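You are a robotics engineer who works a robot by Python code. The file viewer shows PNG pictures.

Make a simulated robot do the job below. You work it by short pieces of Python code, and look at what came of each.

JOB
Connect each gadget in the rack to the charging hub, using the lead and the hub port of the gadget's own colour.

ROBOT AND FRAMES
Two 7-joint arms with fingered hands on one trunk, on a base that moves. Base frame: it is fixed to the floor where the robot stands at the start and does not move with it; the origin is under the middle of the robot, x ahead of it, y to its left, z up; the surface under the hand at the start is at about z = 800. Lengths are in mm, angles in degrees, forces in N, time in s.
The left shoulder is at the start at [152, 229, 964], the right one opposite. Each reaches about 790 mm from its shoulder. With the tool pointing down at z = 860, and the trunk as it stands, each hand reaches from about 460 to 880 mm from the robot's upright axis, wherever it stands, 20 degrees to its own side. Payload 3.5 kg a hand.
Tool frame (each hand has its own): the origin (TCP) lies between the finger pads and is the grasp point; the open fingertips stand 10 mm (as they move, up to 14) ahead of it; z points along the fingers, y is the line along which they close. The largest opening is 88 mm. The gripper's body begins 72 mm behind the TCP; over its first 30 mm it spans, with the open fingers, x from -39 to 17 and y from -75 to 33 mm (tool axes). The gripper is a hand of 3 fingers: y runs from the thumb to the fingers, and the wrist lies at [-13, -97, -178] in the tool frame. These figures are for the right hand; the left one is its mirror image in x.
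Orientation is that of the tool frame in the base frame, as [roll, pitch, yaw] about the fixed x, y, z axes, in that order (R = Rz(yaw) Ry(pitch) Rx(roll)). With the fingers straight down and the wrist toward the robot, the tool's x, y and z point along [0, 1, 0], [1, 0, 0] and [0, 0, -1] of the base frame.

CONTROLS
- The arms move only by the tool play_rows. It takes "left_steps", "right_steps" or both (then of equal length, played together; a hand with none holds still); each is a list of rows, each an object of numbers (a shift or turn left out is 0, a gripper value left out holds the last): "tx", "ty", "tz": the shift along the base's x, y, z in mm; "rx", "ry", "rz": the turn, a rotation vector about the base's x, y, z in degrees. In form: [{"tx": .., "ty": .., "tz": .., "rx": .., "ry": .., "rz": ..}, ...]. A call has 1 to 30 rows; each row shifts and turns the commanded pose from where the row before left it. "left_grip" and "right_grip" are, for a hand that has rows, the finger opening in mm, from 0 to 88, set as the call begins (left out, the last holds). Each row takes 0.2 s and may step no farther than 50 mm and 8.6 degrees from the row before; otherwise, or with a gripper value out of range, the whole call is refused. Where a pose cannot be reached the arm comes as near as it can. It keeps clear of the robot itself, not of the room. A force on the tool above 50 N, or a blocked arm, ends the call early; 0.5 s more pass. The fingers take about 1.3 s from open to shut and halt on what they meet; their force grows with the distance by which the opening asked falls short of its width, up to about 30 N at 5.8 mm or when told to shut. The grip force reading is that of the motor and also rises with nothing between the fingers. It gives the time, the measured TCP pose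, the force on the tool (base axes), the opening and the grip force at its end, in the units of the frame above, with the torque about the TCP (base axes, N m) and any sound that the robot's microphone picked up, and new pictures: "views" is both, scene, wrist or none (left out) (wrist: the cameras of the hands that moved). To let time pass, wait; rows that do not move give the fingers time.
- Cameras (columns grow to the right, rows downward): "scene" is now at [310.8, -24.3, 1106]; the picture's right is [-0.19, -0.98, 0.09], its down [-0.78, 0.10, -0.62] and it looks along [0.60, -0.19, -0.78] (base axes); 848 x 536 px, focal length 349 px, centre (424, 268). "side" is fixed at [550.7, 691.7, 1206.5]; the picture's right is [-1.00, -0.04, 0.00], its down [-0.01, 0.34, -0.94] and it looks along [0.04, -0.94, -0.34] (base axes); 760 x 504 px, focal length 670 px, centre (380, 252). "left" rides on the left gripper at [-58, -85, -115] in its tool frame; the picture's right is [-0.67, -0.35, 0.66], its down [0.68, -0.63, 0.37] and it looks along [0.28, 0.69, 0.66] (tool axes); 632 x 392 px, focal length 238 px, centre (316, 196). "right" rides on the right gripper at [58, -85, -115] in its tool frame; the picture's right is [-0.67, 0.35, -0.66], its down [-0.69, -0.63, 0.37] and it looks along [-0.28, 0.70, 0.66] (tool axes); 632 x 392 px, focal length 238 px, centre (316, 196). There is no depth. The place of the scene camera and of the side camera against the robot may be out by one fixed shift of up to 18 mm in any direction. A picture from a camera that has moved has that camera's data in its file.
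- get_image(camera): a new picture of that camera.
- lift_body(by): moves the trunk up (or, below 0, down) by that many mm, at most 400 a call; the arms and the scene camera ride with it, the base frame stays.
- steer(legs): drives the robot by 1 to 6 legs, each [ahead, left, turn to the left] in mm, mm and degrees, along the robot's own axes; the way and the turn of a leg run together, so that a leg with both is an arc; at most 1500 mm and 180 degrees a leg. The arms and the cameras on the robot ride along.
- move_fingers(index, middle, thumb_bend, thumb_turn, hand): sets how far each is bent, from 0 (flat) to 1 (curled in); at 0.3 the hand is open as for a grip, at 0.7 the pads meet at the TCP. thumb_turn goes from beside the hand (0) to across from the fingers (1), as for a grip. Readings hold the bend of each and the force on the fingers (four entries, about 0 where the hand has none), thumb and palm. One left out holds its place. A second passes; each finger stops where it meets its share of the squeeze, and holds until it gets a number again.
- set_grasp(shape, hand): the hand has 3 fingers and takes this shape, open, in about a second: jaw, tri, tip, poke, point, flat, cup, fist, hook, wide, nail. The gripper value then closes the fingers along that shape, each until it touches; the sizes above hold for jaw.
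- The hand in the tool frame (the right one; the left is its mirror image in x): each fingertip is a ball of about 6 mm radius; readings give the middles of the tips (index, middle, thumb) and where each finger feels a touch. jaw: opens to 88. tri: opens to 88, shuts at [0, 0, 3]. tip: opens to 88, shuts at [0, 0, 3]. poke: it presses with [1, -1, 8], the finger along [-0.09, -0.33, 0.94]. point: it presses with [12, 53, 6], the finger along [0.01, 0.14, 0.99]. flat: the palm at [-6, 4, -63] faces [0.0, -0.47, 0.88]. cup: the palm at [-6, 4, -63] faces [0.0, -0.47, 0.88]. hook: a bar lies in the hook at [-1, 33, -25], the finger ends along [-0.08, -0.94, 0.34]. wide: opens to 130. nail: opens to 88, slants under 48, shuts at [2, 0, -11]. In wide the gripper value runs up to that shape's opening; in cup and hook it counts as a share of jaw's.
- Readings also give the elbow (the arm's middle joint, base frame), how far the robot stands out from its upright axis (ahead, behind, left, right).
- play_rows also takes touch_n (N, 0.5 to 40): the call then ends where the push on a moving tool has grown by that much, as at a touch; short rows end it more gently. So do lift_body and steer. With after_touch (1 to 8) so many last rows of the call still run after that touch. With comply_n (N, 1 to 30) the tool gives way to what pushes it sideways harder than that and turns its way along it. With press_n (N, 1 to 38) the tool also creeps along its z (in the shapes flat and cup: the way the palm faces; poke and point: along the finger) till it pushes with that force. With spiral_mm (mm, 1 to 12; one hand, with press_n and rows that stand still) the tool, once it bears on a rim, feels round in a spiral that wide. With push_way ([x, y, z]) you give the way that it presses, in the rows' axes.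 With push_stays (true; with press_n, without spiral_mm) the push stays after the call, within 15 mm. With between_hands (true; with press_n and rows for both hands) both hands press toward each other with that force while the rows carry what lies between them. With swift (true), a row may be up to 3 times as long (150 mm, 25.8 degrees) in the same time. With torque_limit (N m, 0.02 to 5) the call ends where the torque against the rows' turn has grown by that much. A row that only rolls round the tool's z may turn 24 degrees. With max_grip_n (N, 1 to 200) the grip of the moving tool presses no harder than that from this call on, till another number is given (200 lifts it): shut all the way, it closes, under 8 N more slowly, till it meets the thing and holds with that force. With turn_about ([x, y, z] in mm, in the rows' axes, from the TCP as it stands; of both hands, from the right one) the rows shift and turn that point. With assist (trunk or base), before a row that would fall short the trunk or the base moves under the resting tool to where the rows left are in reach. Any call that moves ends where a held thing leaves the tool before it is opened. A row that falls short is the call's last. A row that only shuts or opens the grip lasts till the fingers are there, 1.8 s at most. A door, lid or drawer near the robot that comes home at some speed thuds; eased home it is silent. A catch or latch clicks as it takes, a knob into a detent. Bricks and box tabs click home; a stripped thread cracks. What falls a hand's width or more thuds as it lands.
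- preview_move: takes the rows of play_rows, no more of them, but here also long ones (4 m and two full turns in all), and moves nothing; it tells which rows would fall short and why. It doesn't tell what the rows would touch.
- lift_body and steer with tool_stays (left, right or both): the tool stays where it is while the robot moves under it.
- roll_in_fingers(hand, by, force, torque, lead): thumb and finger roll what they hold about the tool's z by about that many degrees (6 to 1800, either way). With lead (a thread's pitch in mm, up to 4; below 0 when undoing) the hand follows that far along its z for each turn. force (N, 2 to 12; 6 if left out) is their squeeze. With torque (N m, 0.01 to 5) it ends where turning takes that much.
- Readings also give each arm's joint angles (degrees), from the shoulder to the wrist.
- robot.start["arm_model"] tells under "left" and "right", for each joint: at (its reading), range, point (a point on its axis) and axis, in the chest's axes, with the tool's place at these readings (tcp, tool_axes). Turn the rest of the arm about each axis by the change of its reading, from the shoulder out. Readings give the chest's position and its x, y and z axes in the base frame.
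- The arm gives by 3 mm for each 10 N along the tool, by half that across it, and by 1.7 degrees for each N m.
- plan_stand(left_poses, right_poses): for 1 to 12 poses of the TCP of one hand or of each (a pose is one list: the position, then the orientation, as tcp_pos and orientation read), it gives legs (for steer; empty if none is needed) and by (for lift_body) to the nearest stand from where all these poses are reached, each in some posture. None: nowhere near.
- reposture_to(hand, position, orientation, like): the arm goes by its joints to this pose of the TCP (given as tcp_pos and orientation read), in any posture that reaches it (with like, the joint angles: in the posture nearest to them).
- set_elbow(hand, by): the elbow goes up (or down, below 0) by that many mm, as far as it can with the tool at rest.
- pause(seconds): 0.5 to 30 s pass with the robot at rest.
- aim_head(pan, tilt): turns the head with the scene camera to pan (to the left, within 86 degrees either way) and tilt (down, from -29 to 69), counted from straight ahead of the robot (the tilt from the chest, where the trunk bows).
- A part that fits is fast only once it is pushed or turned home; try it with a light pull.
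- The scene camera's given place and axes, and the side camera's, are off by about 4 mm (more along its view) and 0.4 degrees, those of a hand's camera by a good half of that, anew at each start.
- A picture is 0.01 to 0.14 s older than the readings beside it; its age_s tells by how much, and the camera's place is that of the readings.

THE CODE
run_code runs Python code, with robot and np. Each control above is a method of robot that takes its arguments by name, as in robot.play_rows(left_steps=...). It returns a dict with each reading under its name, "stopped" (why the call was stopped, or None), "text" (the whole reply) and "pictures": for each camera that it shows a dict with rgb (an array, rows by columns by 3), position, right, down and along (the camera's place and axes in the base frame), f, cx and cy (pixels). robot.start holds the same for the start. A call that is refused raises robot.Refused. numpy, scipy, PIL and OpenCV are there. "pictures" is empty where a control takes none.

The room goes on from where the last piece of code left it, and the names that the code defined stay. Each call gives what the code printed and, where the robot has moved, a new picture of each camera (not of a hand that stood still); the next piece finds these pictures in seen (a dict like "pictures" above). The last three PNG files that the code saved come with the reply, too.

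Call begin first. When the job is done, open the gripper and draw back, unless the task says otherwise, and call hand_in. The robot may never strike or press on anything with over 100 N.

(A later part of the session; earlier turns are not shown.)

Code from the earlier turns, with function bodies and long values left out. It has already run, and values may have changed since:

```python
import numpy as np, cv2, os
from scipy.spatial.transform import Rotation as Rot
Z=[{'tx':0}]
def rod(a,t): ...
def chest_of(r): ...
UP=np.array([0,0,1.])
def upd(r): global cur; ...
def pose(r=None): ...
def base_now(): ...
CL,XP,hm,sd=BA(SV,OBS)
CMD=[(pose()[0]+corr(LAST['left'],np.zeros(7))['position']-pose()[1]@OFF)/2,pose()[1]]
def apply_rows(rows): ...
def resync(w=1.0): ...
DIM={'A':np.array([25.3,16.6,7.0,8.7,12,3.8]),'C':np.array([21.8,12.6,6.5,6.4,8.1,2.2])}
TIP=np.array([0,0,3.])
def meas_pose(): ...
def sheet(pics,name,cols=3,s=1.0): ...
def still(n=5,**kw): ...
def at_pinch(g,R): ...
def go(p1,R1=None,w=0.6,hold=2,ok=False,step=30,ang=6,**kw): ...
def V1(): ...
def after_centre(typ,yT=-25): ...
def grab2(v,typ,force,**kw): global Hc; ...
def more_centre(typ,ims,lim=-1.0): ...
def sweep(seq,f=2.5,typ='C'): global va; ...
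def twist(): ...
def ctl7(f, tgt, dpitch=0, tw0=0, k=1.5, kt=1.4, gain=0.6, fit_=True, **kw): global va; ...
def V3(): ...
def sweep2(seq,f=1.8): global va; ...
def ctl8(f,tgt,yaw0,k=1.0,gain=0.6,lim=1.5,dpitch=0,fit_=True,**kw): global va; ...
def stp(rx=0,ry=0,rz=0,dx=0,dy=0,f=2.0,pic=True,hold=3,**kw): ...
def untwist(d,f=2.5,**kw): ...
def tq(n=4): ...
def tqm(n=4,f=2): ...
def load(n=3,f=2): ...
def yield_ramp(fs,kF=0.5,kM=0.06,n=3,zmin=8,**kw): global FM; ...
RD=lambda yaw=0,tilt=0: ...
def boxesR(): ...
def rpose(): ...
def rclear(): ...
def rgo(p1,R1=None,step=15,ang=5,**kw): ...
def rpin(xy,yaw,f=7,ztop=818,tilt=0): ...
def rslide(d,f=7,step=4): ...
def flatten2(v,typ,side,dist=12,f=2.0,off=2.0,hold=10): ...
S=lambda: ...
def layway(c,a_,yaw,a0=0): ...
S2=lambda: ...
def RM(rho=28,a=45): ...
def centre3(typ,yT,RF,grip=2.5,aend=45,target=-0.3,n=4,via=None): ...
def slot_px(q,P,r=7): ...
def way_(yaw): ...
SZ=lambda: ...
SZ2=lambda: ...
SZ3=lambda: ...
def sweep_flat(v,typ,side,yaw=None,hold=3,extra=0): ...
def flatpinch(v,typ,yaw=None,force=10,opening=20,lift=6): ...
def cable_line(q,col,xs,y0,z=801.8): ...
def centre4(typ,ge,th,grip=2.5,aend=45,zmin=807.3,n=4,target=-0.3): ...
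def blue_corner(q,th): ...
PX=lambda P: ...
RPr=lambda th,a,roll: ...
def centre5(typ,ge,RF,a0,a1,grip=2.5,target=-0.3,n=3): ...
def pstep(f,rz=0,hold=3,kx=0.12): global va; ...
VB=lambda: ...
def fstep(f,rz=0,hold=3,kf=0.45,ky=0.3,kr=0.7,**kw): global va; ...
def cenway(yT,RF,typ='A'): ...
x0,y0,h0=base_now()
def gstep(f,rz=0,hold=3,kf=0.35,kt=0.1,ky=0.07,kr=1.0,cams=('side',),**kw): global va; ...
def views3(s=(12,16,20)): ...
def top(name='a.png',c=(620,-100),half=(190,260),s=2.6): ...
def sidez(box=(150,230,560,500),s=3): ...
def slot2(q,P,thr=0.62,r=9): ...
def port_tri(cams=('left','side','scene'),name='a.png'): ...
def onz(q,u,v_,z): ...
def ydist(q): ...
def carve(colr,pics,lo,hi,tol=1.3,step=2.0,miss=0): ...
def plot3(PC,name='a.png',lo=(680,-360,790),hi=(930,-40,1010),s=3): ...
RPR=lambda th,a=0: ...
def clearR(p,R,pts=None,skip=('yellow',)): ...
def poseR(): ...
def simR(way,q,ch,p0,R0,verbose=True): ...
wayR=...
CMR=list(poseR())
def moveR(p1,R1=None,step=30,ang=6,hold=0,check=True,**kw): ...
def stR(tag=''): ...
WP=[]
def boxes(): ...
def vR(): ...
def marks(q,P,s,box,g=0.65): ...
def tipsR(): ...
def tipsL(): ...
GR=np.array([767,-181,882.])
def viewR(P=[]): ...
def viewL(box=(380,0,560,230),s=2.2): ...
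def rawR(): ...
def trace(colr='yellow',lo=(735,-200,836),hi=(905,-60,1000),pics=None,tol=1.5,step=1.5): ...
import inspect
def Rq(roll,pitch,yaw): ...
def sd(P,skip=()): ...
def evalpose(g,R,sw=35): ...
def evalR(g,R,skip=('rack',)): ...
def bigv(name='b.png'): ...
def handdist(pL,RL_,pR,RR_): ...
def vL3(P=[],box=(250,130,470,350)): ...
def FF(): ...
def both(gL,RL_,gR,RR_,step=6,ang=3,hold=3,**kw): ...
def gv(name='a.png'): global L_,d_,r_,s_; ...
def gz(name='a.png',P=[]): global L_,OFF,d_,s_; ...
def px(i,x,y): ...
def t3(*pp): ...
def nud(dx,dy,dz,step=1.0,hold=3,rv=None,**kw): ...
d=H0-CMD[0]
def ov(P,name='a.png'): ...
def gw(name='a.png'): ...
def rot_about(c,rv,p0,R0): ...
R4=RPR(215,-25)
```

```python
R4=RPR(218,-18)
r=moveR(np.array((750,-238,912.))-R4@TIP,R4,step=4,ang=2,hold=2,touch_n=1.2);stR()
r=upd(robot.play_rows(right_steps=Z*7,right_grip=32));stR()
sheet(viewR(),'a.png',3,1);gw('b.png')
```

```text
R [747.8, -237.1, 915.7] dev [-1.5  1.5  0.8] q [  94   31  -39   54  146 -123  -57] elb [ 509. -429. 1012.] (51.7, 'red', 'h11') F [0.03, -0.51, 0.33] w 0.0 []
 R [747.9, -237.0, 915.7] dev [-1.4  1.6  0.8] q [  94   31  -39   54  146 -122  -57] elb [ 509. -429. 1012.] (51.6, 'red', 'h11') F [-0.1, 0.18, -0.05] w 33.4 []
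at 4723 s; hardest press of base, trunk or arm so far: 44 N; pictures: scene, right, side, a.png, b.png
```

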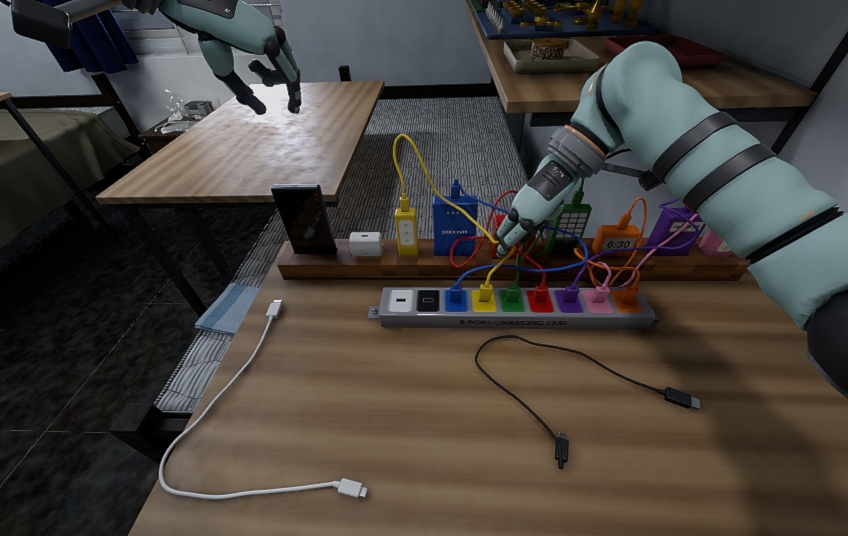

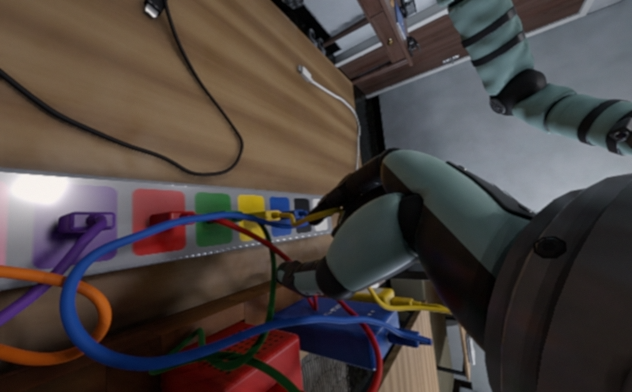

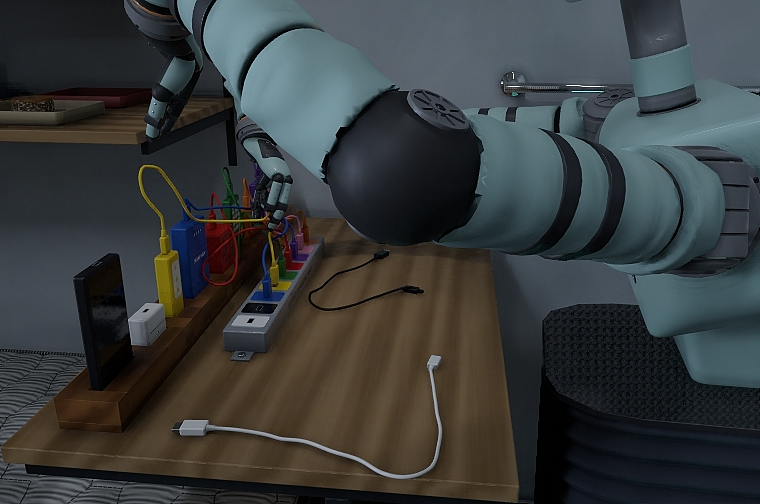

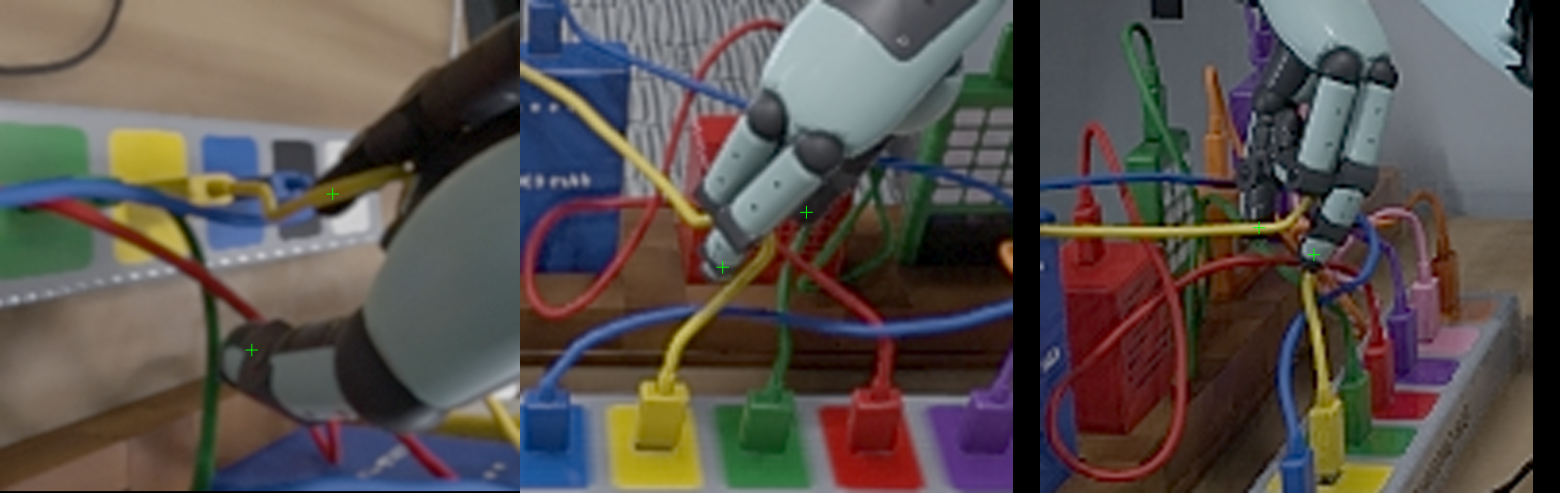

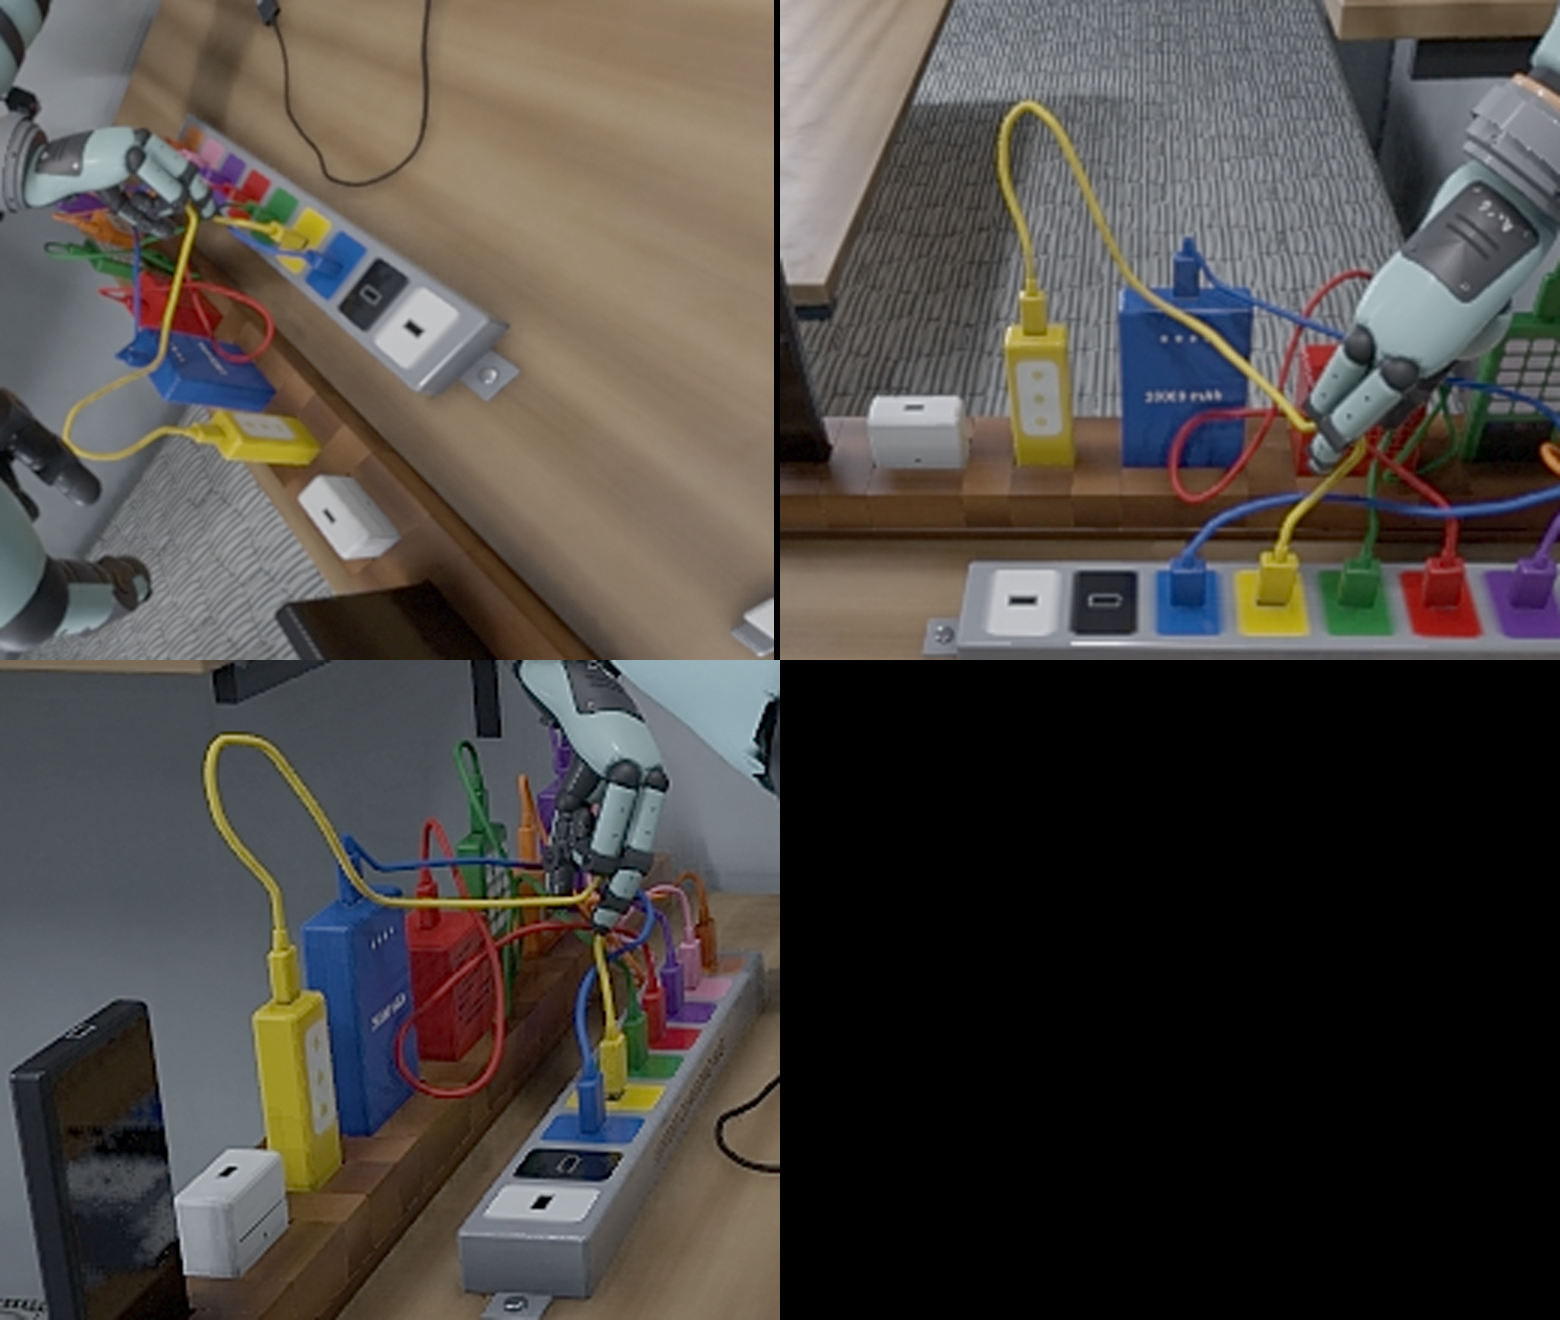

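```python
r=moveR(CMR[0]+CMR[1][:,1]*16+UP*2,None,step=2.5,hold=3,touch_n=1.2,right_grip=46);stR()
sheet(viewR(),'a.png',3,1);gw('b.png')
```

```text
R [739.9, -222.0, 917.4] dev [0.5 4.  0.5] q [  94   31  -40   58  145 -120  -55] elb [ 508. -432. 1008.] (60.0, 'red', 'h11') F [-0.17, 0.18, 0.11] w 44.7 []
at 4725 s; hardest press of base, trunk or arm so far: 44 N; pictures: scene, right, side, a.png, b.png
```

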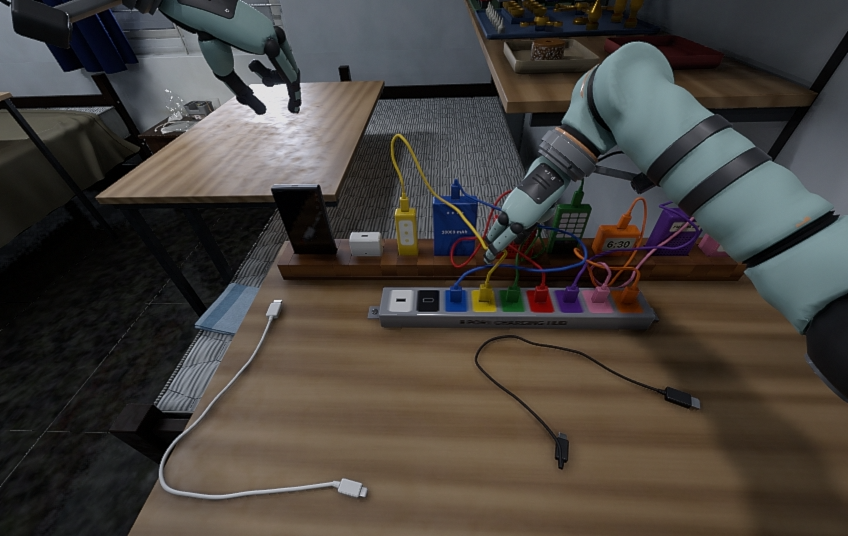

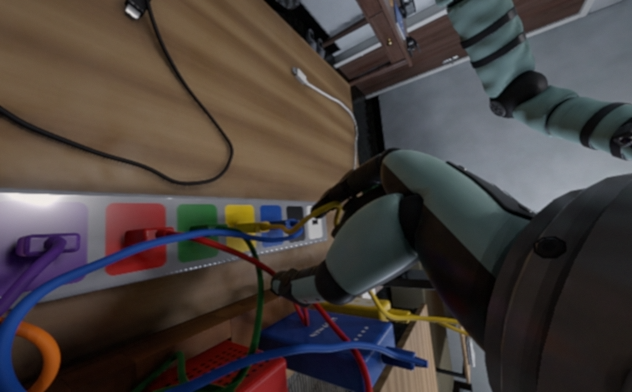

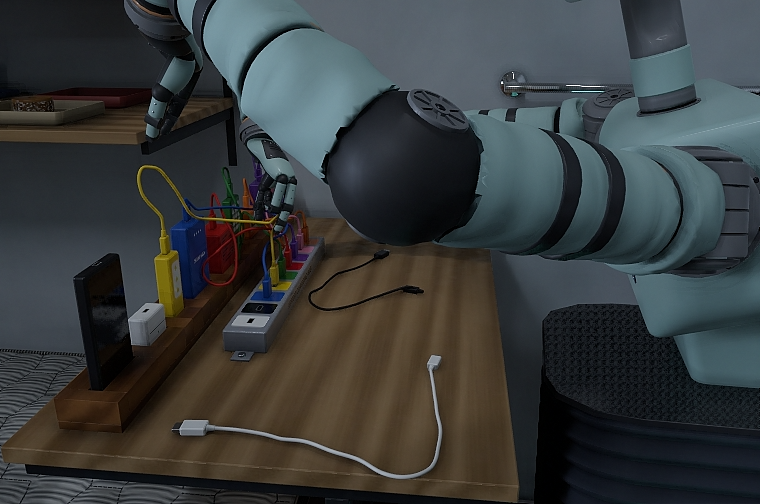

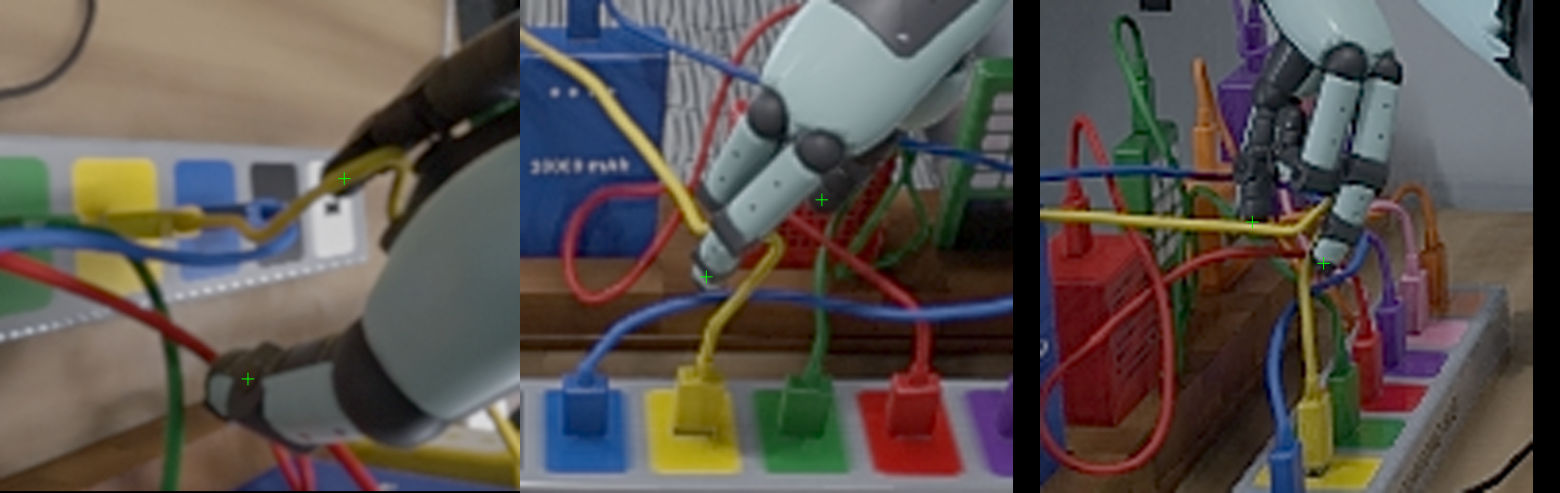

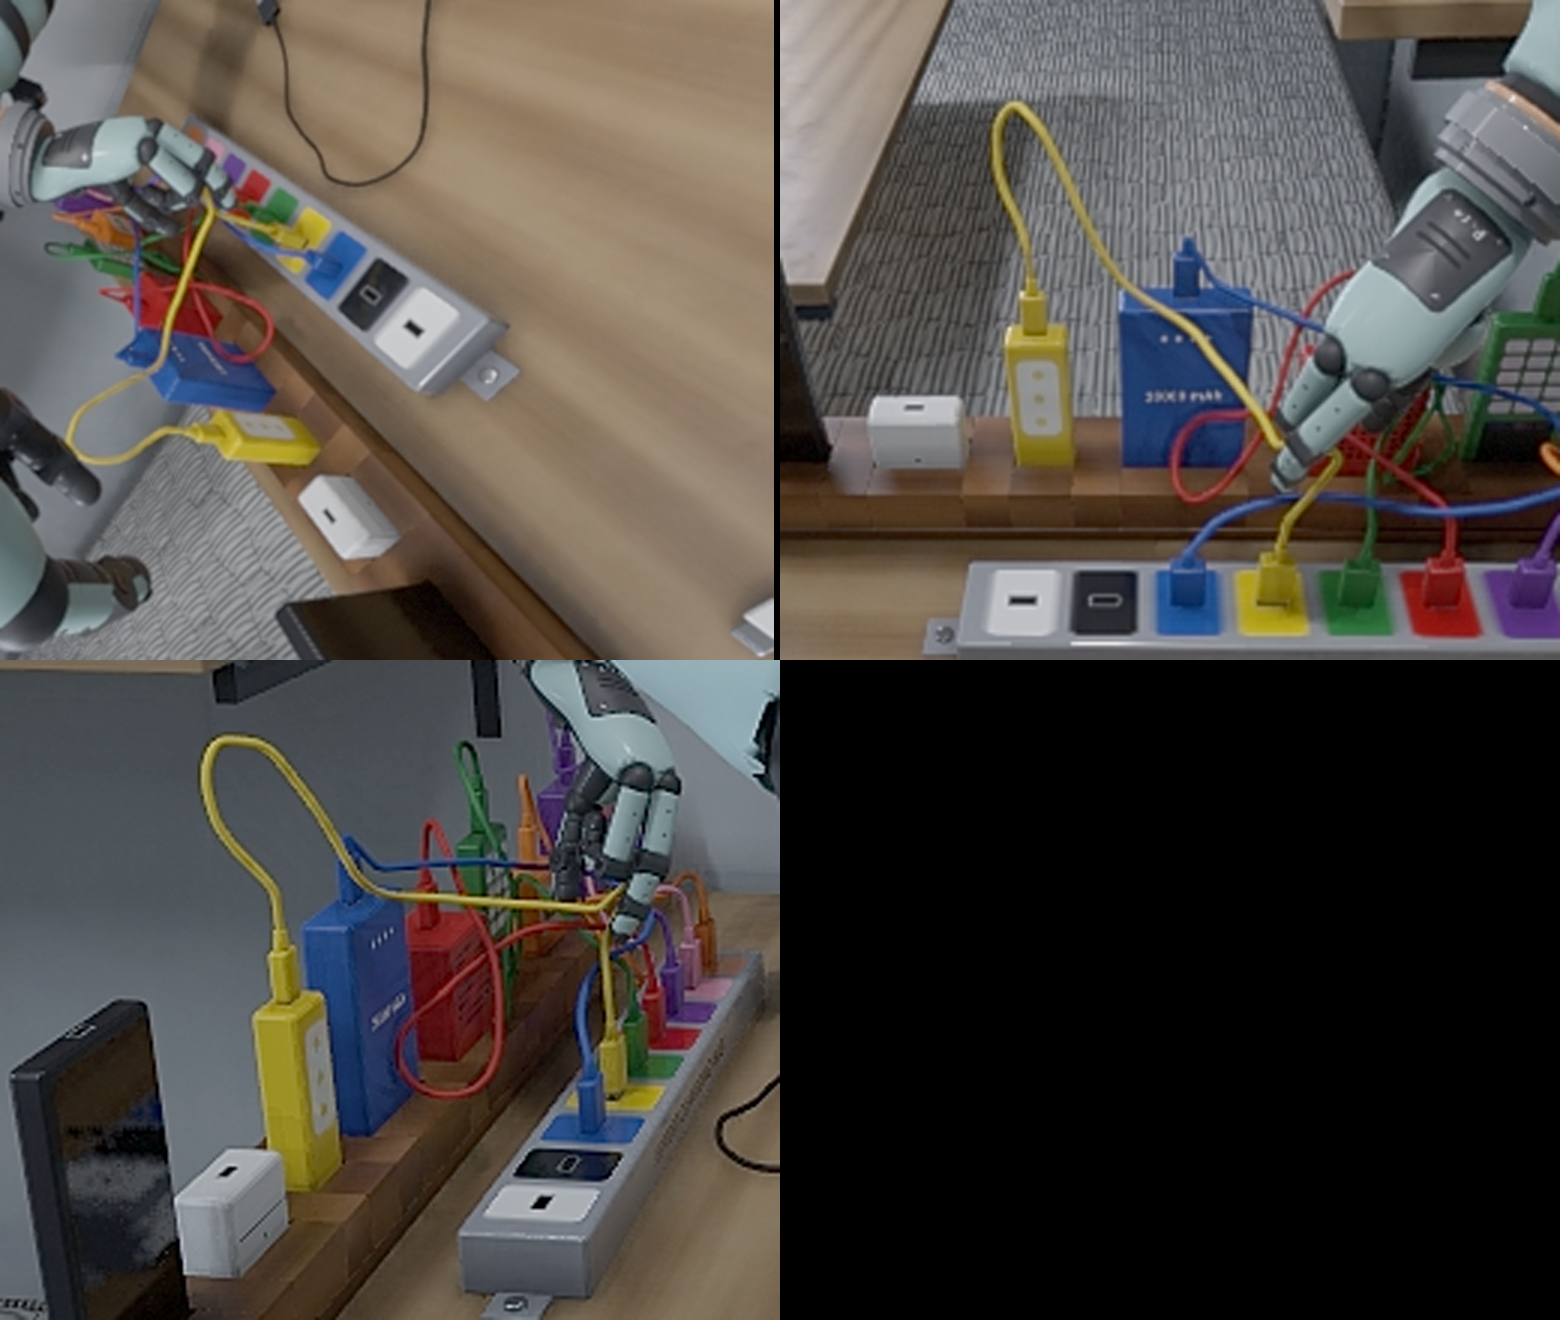

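```python
r=moveR(CMR[0]+np.array([-16,6,5.]),None,step=2.5,hold=3,touch_n=1.2,right_grip=54);stR()
v1=viewR()
r=moveR(CMR[0]+np.array([-8,-2,11.]),None,step=2.5,hold=3,touch_n=1.2);stR()
sheet(v1+viewR(),'a.png',3,1)
```

```text
R [722.7, -218.3, 921.9] dev [-0.7  1.7  0. ] q [  92   34  -39   66  146 -118  -51] elb [ 504. -441. 1000.] (77.1, 'red', 'h11') F [0.04, 0.0, -0.31] w 52.3 []
 R [716.7, -219.7, 933.6] dev [1.3 2.3 0.7] q [  92   35  -39   68  147 -119  -49] elb [ 502. -451. 1005.] (85.6, 'rail', 'upper') F [-0.12, -0.04, -0.15] w 52.3 []
at 4729 s; hardest press of base, trunk or arm so far: 44 N; pictures: scene, right, side, a.png
```

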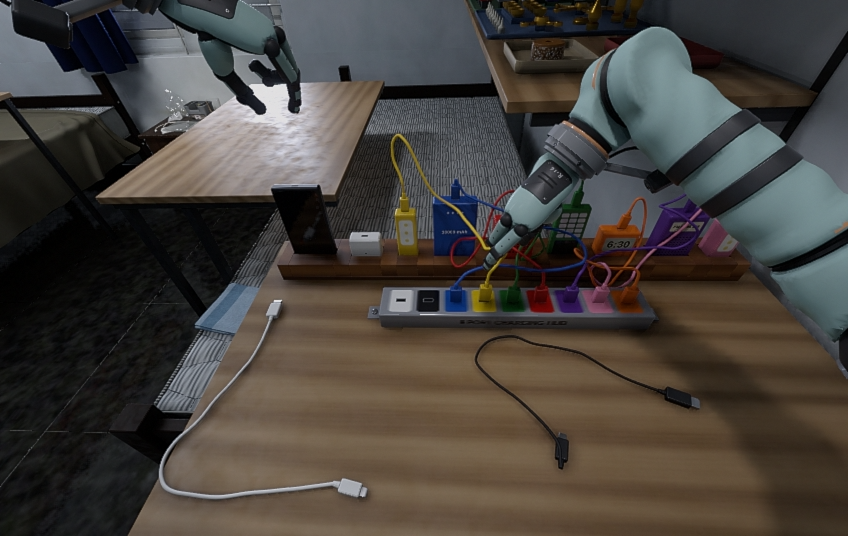

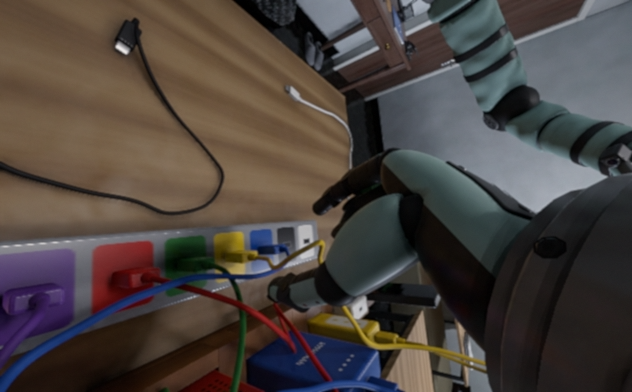

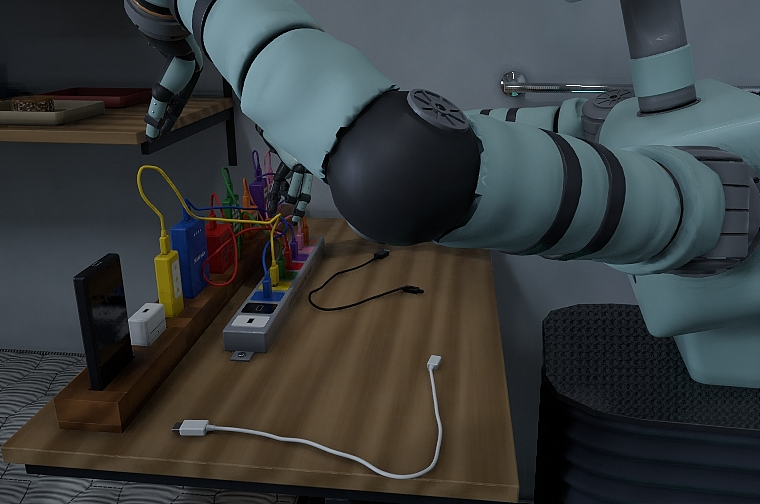

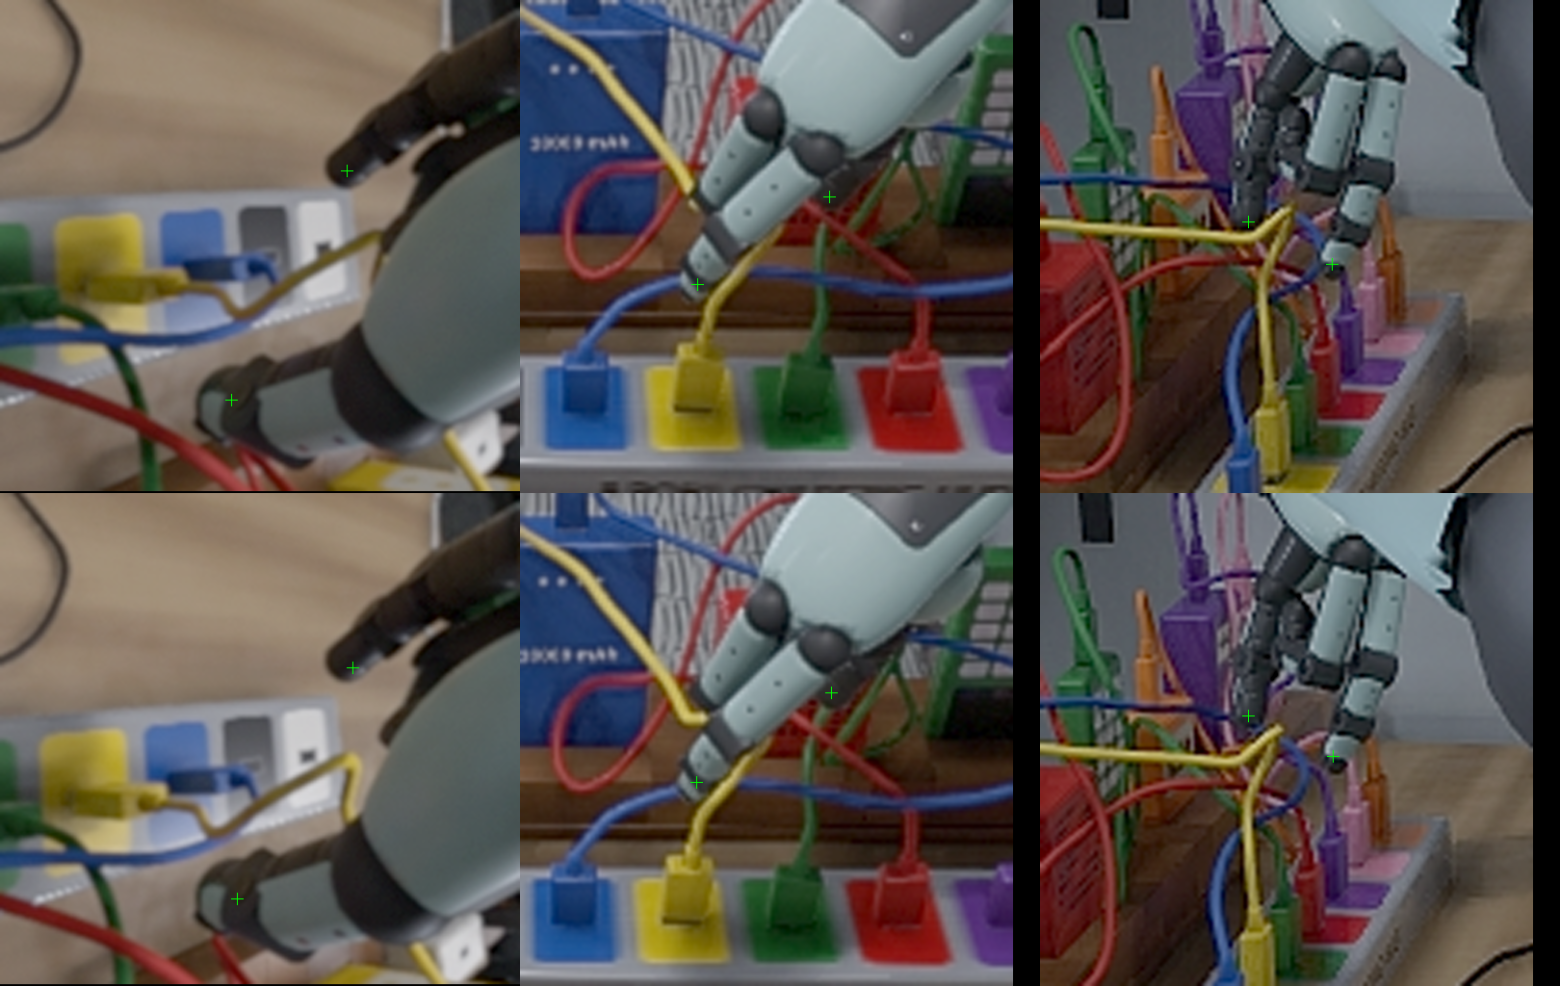

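```python
r=moveR(CMR[0]+np.array([-8,-6,40.]),None,step=5,hold=1,touch_n=1.5);stR()
print(DIM,XP['hyellow'],XP['hblue'],XP['hgreen'])
```

```text
R [705.6, -226.4, 972.5] dev [-1.8  1.6 -0.4] q [  96   38  -40   69  152 -121  -45] elb [ 499. -457. 1028.] (74.5, 'rail', 'upper') F [-0.3, -0.3, -0.4] w 52.3 []
{'A': array([25.3, 16.6,  7. ,  8.7, 12. ,  3.8]), 'C': array([21.8, 12.6,  6.5,  6.4,  8.1,  2.2]), 'Cf': array([21.8,  6.5, 12.6,  6.4,  2.2,  8.1]), 'Af': array([25.3,  7. , 16.6,  8.7,  3.8, 12. ])} [ 729.42 -201.95  830.75] [ 732.35 -162.    830.75] [ 726.49 -241.89  830.75]
at 4732 s; hardest press of base, trunk or arm so far: 44 N; pictures: scene, right, side
```

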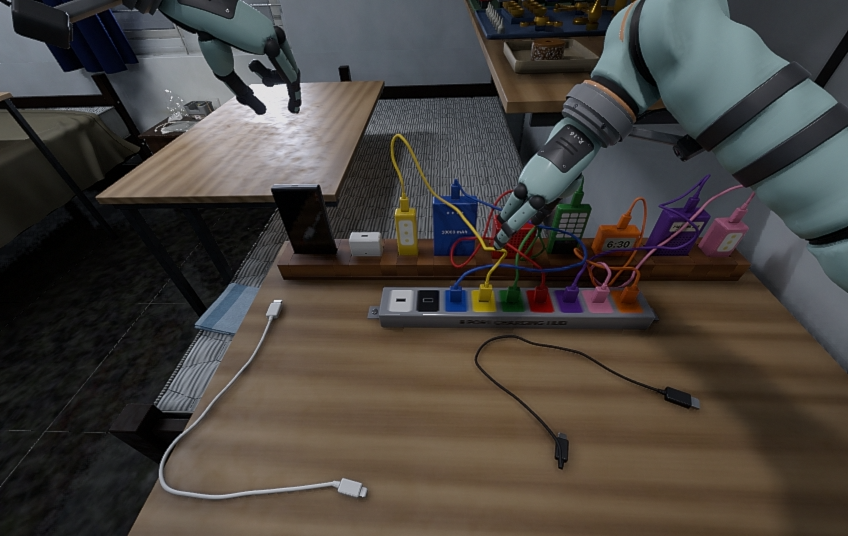

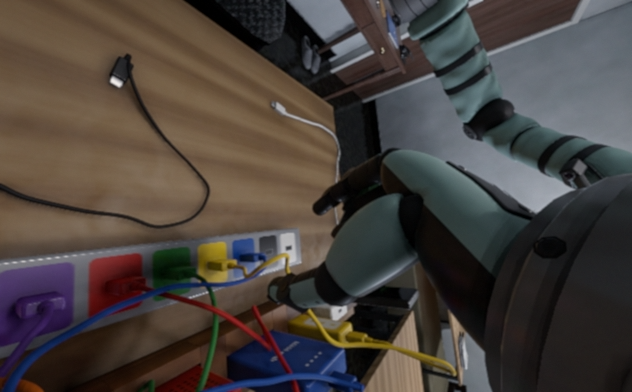

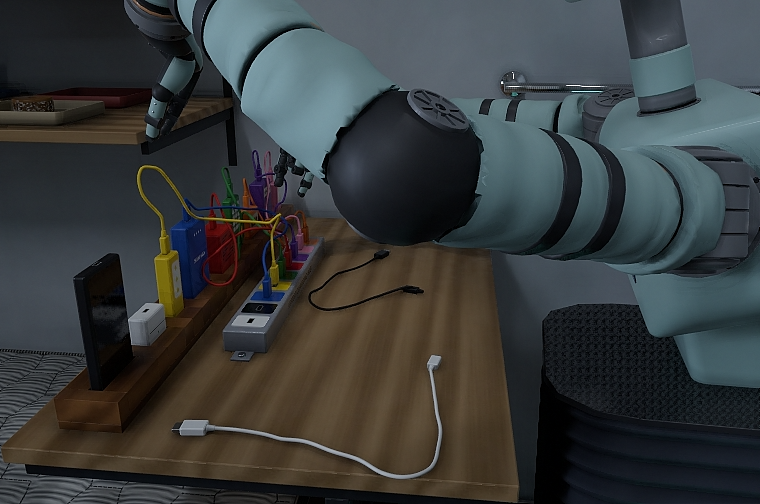

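```python
for w_ in WP: print(np.round(w_[0]),Rot.from_matrix(w_[1]).as_euler('xyz',degrees=True).round()) if isinstance(w_,(tuple,list)) and np.ndim(w_[1])==2 else print(w_)
print([ (np.round(a),) for a,b in wayR]); print(GR)
print(cur['trunk travel left (down, up)'],cur['robot x, y, heading'],cur['left_tcp_pos'])
```

```text
[  96. -325.  594.] [-145.   -3.   63.]
[ 127. -324.  613.] [-150.   -8.   68.]
[ 153. -314.  644.] [-156.  -12.   75.]
[ 225. -289.  705.] [-169.  -17.   90.]
[ 278. -248.  789.] [175. -18. 108.]
[ 303. -197.  886.] [160. -13. 126.]
[ 340. -166.  950.] [151.  -1. 142.]
[ 357. -133. 1016.] [145.  13. 156.]
[ 355. -103. 1075.] [142.  28. 170.]
[ 410. -132. 1068.] [ 152.   36. -179.]
[ 476. -174. 1084.] [ 166.   43. -166.]
[ 541. -225. 1128.] [-178.   49. -153.]
[(array([ 699., -231., 1003.]),), (array([ 767., -182.,  881.]),), (array([ 779., -111.,  938.]),), (array([674., -95., 941.]),), (array([ 649., -220., 1003.]),)]
[ 767. -181.  882.]
[-124.0, 330.0] [148.4, -88.1, -9.8] [788.0, 32.1, 1090.3]
at 4732 s; hardest press of base, trunk or arm so far: 44 N; pictures: none, as the robot has not moved
```

```python
r=moveR(np.array([690,-215,1010.]),RPR(212,-35),step=15,hold=1,touch_n=3,right_grip=10);stR()
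go(*at_pinch((740,40,1070),Rq(0,5,0)),touch_n=4)
x0,y0,h0=base_now();d=rod([0,0,1],-np.radians(h0))@np.array([40-x0,-20-y0,0])
r=upd(robot.steer(legs=[[float(d[0]),float(d[1]),0],[0,0,float(-5-h0)]]));print(r['stopped'],r['robot x, y, heading']);resync();CMR[:]=poseR();stR()
r=upd(robot.lift_body(by=float(cur['trunk travel left (down, up)'][1]-14)));print(r['stopped'],r['trunk travel left (down, up)'],r['chest position']);resync();CMR[:]=poseR();stR();print(cur['left_tcp_pos'],cur['left_joint angles'])
print(simR(WP[::-1],cur['right_joint angles'],chest_of(cur),*poseR()))
```

```text
R [689.2, -214.4, 1010.2] dev [-0.8  0.6  0.2] q [  87   42  -28   90  136 -104  -46] elb [ 478. -488. 1000.] (53.2, 'rail', 'upper') F [-0.7, -0.4, -0.5] w 11.6 []
Traceback (most recent call last):
  File "code704", line 2, in <module>
    go(*at_pinch((740,40,1070),Rq(0,5,0)),touch_n=4)
    ~~^^^^^^^^^^^^^^^^^^^^^^^^^^^^^^^^^^^^^^^^^^^^^^
  File "code80", line 7, in go
    n=len(mkrows(CMD[0],CMD[1],p1,R1,step,ang));big=np.linalg.norm(p1-CMD[0])>40 or Rot.from_matrix(R1@CMD[1].T).magnitude()>0.15
          ~~~~~~^^^^^^^^^^^^^^^^^^^^^^^^^^^^^^
  File "code13", line 42, in mkrows
    return [dict(zip(('tx','ty','tz','rx','ry','rz'),map(float,np.r_[dp,rv]/n))) for _ in range(n)]
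                                                               ~~~~~^^^^^^^
ValueError: all the input arrays must have same number of dimensions, but the array at index 0 has 2 dimension(s) and the array at index 1 has 1 dimension(s)
at 4734 s; hardest press of base, trunk or arm so far: 44 N; pictures: scene, right, side
```

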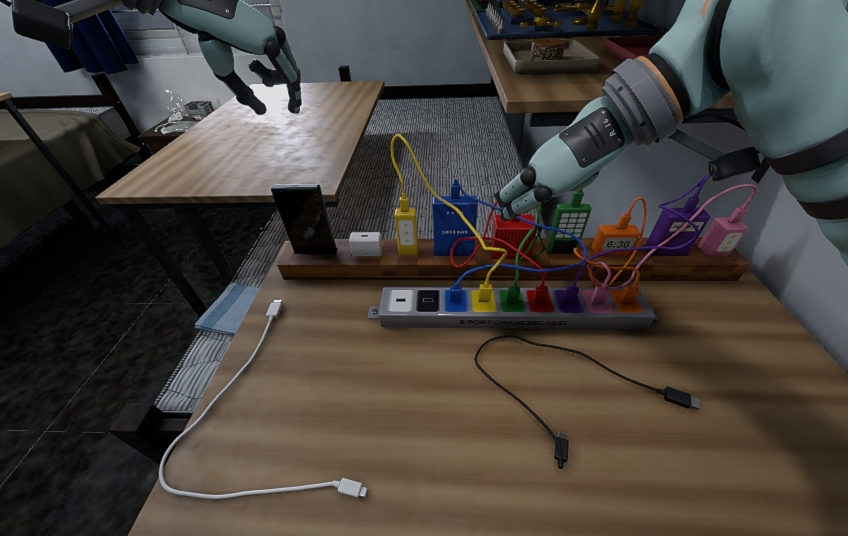

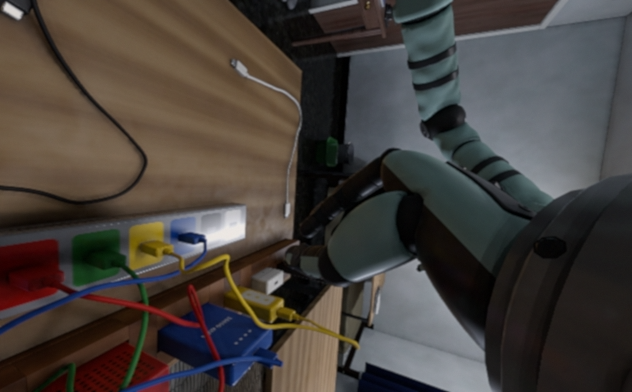

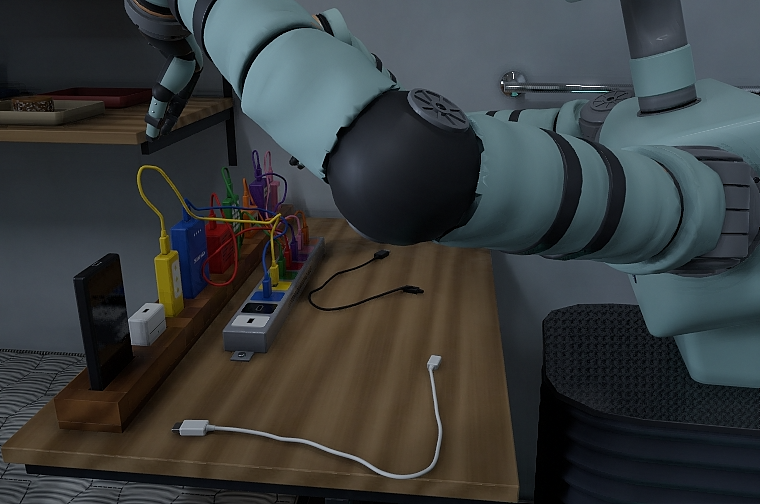

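```python
print([np.shape(c) for c in CMD],np.shape(TIP),np.shape(Rq(0,5,0)),[np.shape(c) for c in at_pinch((740,40,1070),Rq(0,5,0))]);print(CMD, CMR)
```

```text
[(3, 3), (3, 3)] (3,) (3, 3) [(3,), (3, 3)]
[array([[ 600.44,  -15.37, 1112.69],
       [ 872.98,  125.78, 1120.25],
       [ 741.06,  120.5 , 1119.04]]), array([[ 0.92,  0.01,  0.39],
       [ 0.01, -1.  ,  0.  ],
       [ 0.39,  0.  , -0.92]])] [array([ 690., -215., 1010.]), array([[-0.69, -0.53,  0.49],
       [-0.43,  0.85,  0.3 ],
       [-0.57,  0.  , -0.82]])]
at 4734 s; hardest press of base, trunk or arm so far: 44 N; pictures: none, as the robot has not moved
```

```python
import types,dis
mine='OFF PC P_ Rq L_ s_ d_ r_ S_ E_ W_ L1 L2 Wt BX sd px t3 gl gr pl_ pr_ H0 FF both nud gv gz gw ov R1 R2 R3 R4 RL RL2 seq way res u ax cp w1 w2 v1 v2 a b d g p R pts q e tr gL gR ps pd pl pr a_ RL_ p0 R0 evalpose evalR handdist bigv vL3 rot_about w_ f tot mg th pitch roll yaw p_ R_ C_ fc w r'.split()
newf=set('P_ Rq sd px t3 FF both nud gv gz gw ov evalpose evalR handdist bigv vL3 rot_about'.split())
def gl_(c):
    s={i.argval for i in dis.get_instructions(c) if i.opname in('LOAD_GLOBAL','LOAD_NAME')}
    for k in c.co_consts:
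        if isinstance(k,types.CodeType): s|=gl_(k)
    return s
for n,fn in list(globals().items()):
    if isinstance(fn,types.FunctionType) and n not in newf and fn.__code__.co_filename.startswith('code'):
        x=gl_(fn.__code__)&set(mine)
        if x: print(n,x)
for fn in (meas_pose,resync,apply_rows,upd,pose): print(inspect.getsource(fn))
```

```text
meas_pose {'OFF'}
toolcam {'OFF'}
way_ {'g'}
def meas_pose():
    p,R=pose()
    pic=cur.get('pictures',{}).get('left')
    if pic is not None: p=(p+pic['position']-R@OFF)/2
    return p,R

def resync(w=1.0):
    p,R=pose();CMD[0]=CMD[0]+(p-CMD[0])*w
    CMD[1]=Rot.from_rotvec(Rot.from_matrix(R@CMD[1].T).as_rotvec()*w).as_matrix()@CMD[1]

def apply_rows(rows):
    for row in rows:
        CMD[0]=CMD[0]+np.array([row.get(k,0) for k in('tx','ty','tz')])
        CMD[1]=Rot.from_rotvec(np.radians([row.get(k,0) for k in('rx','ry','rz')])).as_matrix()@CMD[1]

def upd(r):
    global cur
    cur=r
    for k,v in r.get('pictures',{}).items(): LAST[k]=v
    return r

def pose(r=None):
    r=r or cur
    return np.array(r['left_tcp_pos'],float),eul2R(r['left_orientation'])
at 4734 s; hardest press of base, trunk or arm so far: 44 N; pictures: none, as the robot has not moved
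```

```python
pic=robot.get_image(camera='left');pic=pic['pictures']['left'] if 'pictures' in pic else pic
p,R=pose();print(R.T@(pic['position']-p))
OFF=np.array([-58.,-85.,-115.])
del gz,px
CMD[:]=list(pose());print(CMD[0])
go(*at_pinch((740,40,1070),Rq(0,5,0)),touch_n=4)
x0,y0,h0=base_now();d=rod([0,0,1],-np.radians(h0))@np.array([40-x0,-20-y0,0])
r=upd(robot.steer(legs=[[float(d[0]),float(d[1]),0],[0,0,float(-5-h0)]]));print(r['stopped'],r['robot x, y, heading']);resync();CMR[:]=poseR();stR()
r=upd(robot.lift_body(by=float(cur['trunk travel left (down, up)'][1]-14)));print(r['stopped'],r['trunk travel left (down, up)'],r['chest position']);resync();CMR[:]=poseR();stR();print(cur['left_tcp_pos'],cur['left_joint angles'])
print(simR(WP[::-1],cur['right_joint angles'],chest_of(cur),*poseR()))
```

```text
[ -57.89  -84.19 -116.46]
[ 787.9   31.9 1090.4]
None [31.2, -20.6, -4.8]
 R [589.9, -96.8, 1010.0] dev [0. 0. 0.] q [  87   42  -28   90  136 -104  -46] elb [ 400. -393.  999.] (109.9, 'rail', 'upper') F [0.3, 0.6, -0.4] w 11.6 []
None [-441.0, 14.0] [9.6, -15.6, 1365.0]
 R [591.1, -97.7, 1328.1] dev [0. 0. 0.] q [  78   28  -30   60  135 -109  -64] elb [ 337. -338. 1356.] (231.7, 'wall', 'upper') F [0.2, -0.8, -0.2] w 11.6 []
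[619.3, 156.0, 1392.8] [72.9, 65.4, -37.2, 90.2, 117.0, -78.4, -35.0]
   [ 541. -225. 1128.] q [ 33.  36. -15.  89. 114. -87. -90.] err 0.0 elb [ 199. -425. 1178.] (67.6, 'rail', 'upper')
   [ 476. -174. 1084.] q [ 21.  32. -17.  99. 112. -81. -83.] err 0.0 elb [ 151. -414. 1137.] (58.7, 'rail', 'upper')
   [ 410. -132. 1068.] q [ 10.  29. -18. 109. 109. -74. -76.] err 0.0 elb [  94. -400. 1107.] (59.0, 'rail', 'upper')
   [ 355. -103. 1075.] q [ -1.  26. -19. 119. 105. -67. -69.] err 0.0 elb [  35. -384. 1091.] (68.4, 'rail', 'upper')
   [ 357. -133. 1016.] q [ -7.  24. -17. 114.  97. -60. -60.] err 0.0 elb [   1. -372. 1087.] (80.2, 'rail', 'upper')
   [ 340. -166.  950.] q [-14.  22. -15. 109.  88. -54. -50.] err 0.0 elb [ -37. -356. 1086.] (90.8, 'rail', 'upper')
   [ 303. -197.  886.] q [-21.  18. -12. 105.  80. -49. -40.] err 0.0 elb [ -74. -336. 1089.] (105.6, 'rail', 'upper')
   [ 278. -248.  789.] q [-19.  15.  -8.  88.  70. -46. -31.] err 0.0 elb [ -61. -321. 1082.] (89.7, 'table', 'h8')
   [ 225. -289.  705.] q [-17.  12.  -3.  71.  59. -42. -22.] err 0.0 elb [ -46. -309. 1075.] (96.5, 'table', 'h8')
   [ 153. -314.  644.] q [-15.   9.   1.  55.  49. -37. -14.] err 0.0 elb [ -32. -300. 1071.] (144.0, 'table', 'h5')
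   [ 127. -324.  613.] q [ -9.   8.   4.  40.  42. -32.  -9.] err 0.1 elb [   0. -301. 1067.] (158.0, 'rail', 'upper')
   [  96. -325.  594.] q [ -3.   8.   6.  25.  35. -26.  -3.] err 0.3 elb [  32. -302. 1066.] (159.0, 'rail', 'upper')
(array([ -2.99,   7.7 ,   5.7 ,  24.82,  34.56, -26.36,  -2.87]), np.float64(0.2973232093544689), (58.7, 'rail', 'upper'), np.float64(22.824547120089743))
at 4743 s; hardest press of base, trunk or arm so far: 44 N; pictures: scene, right, left, side
```

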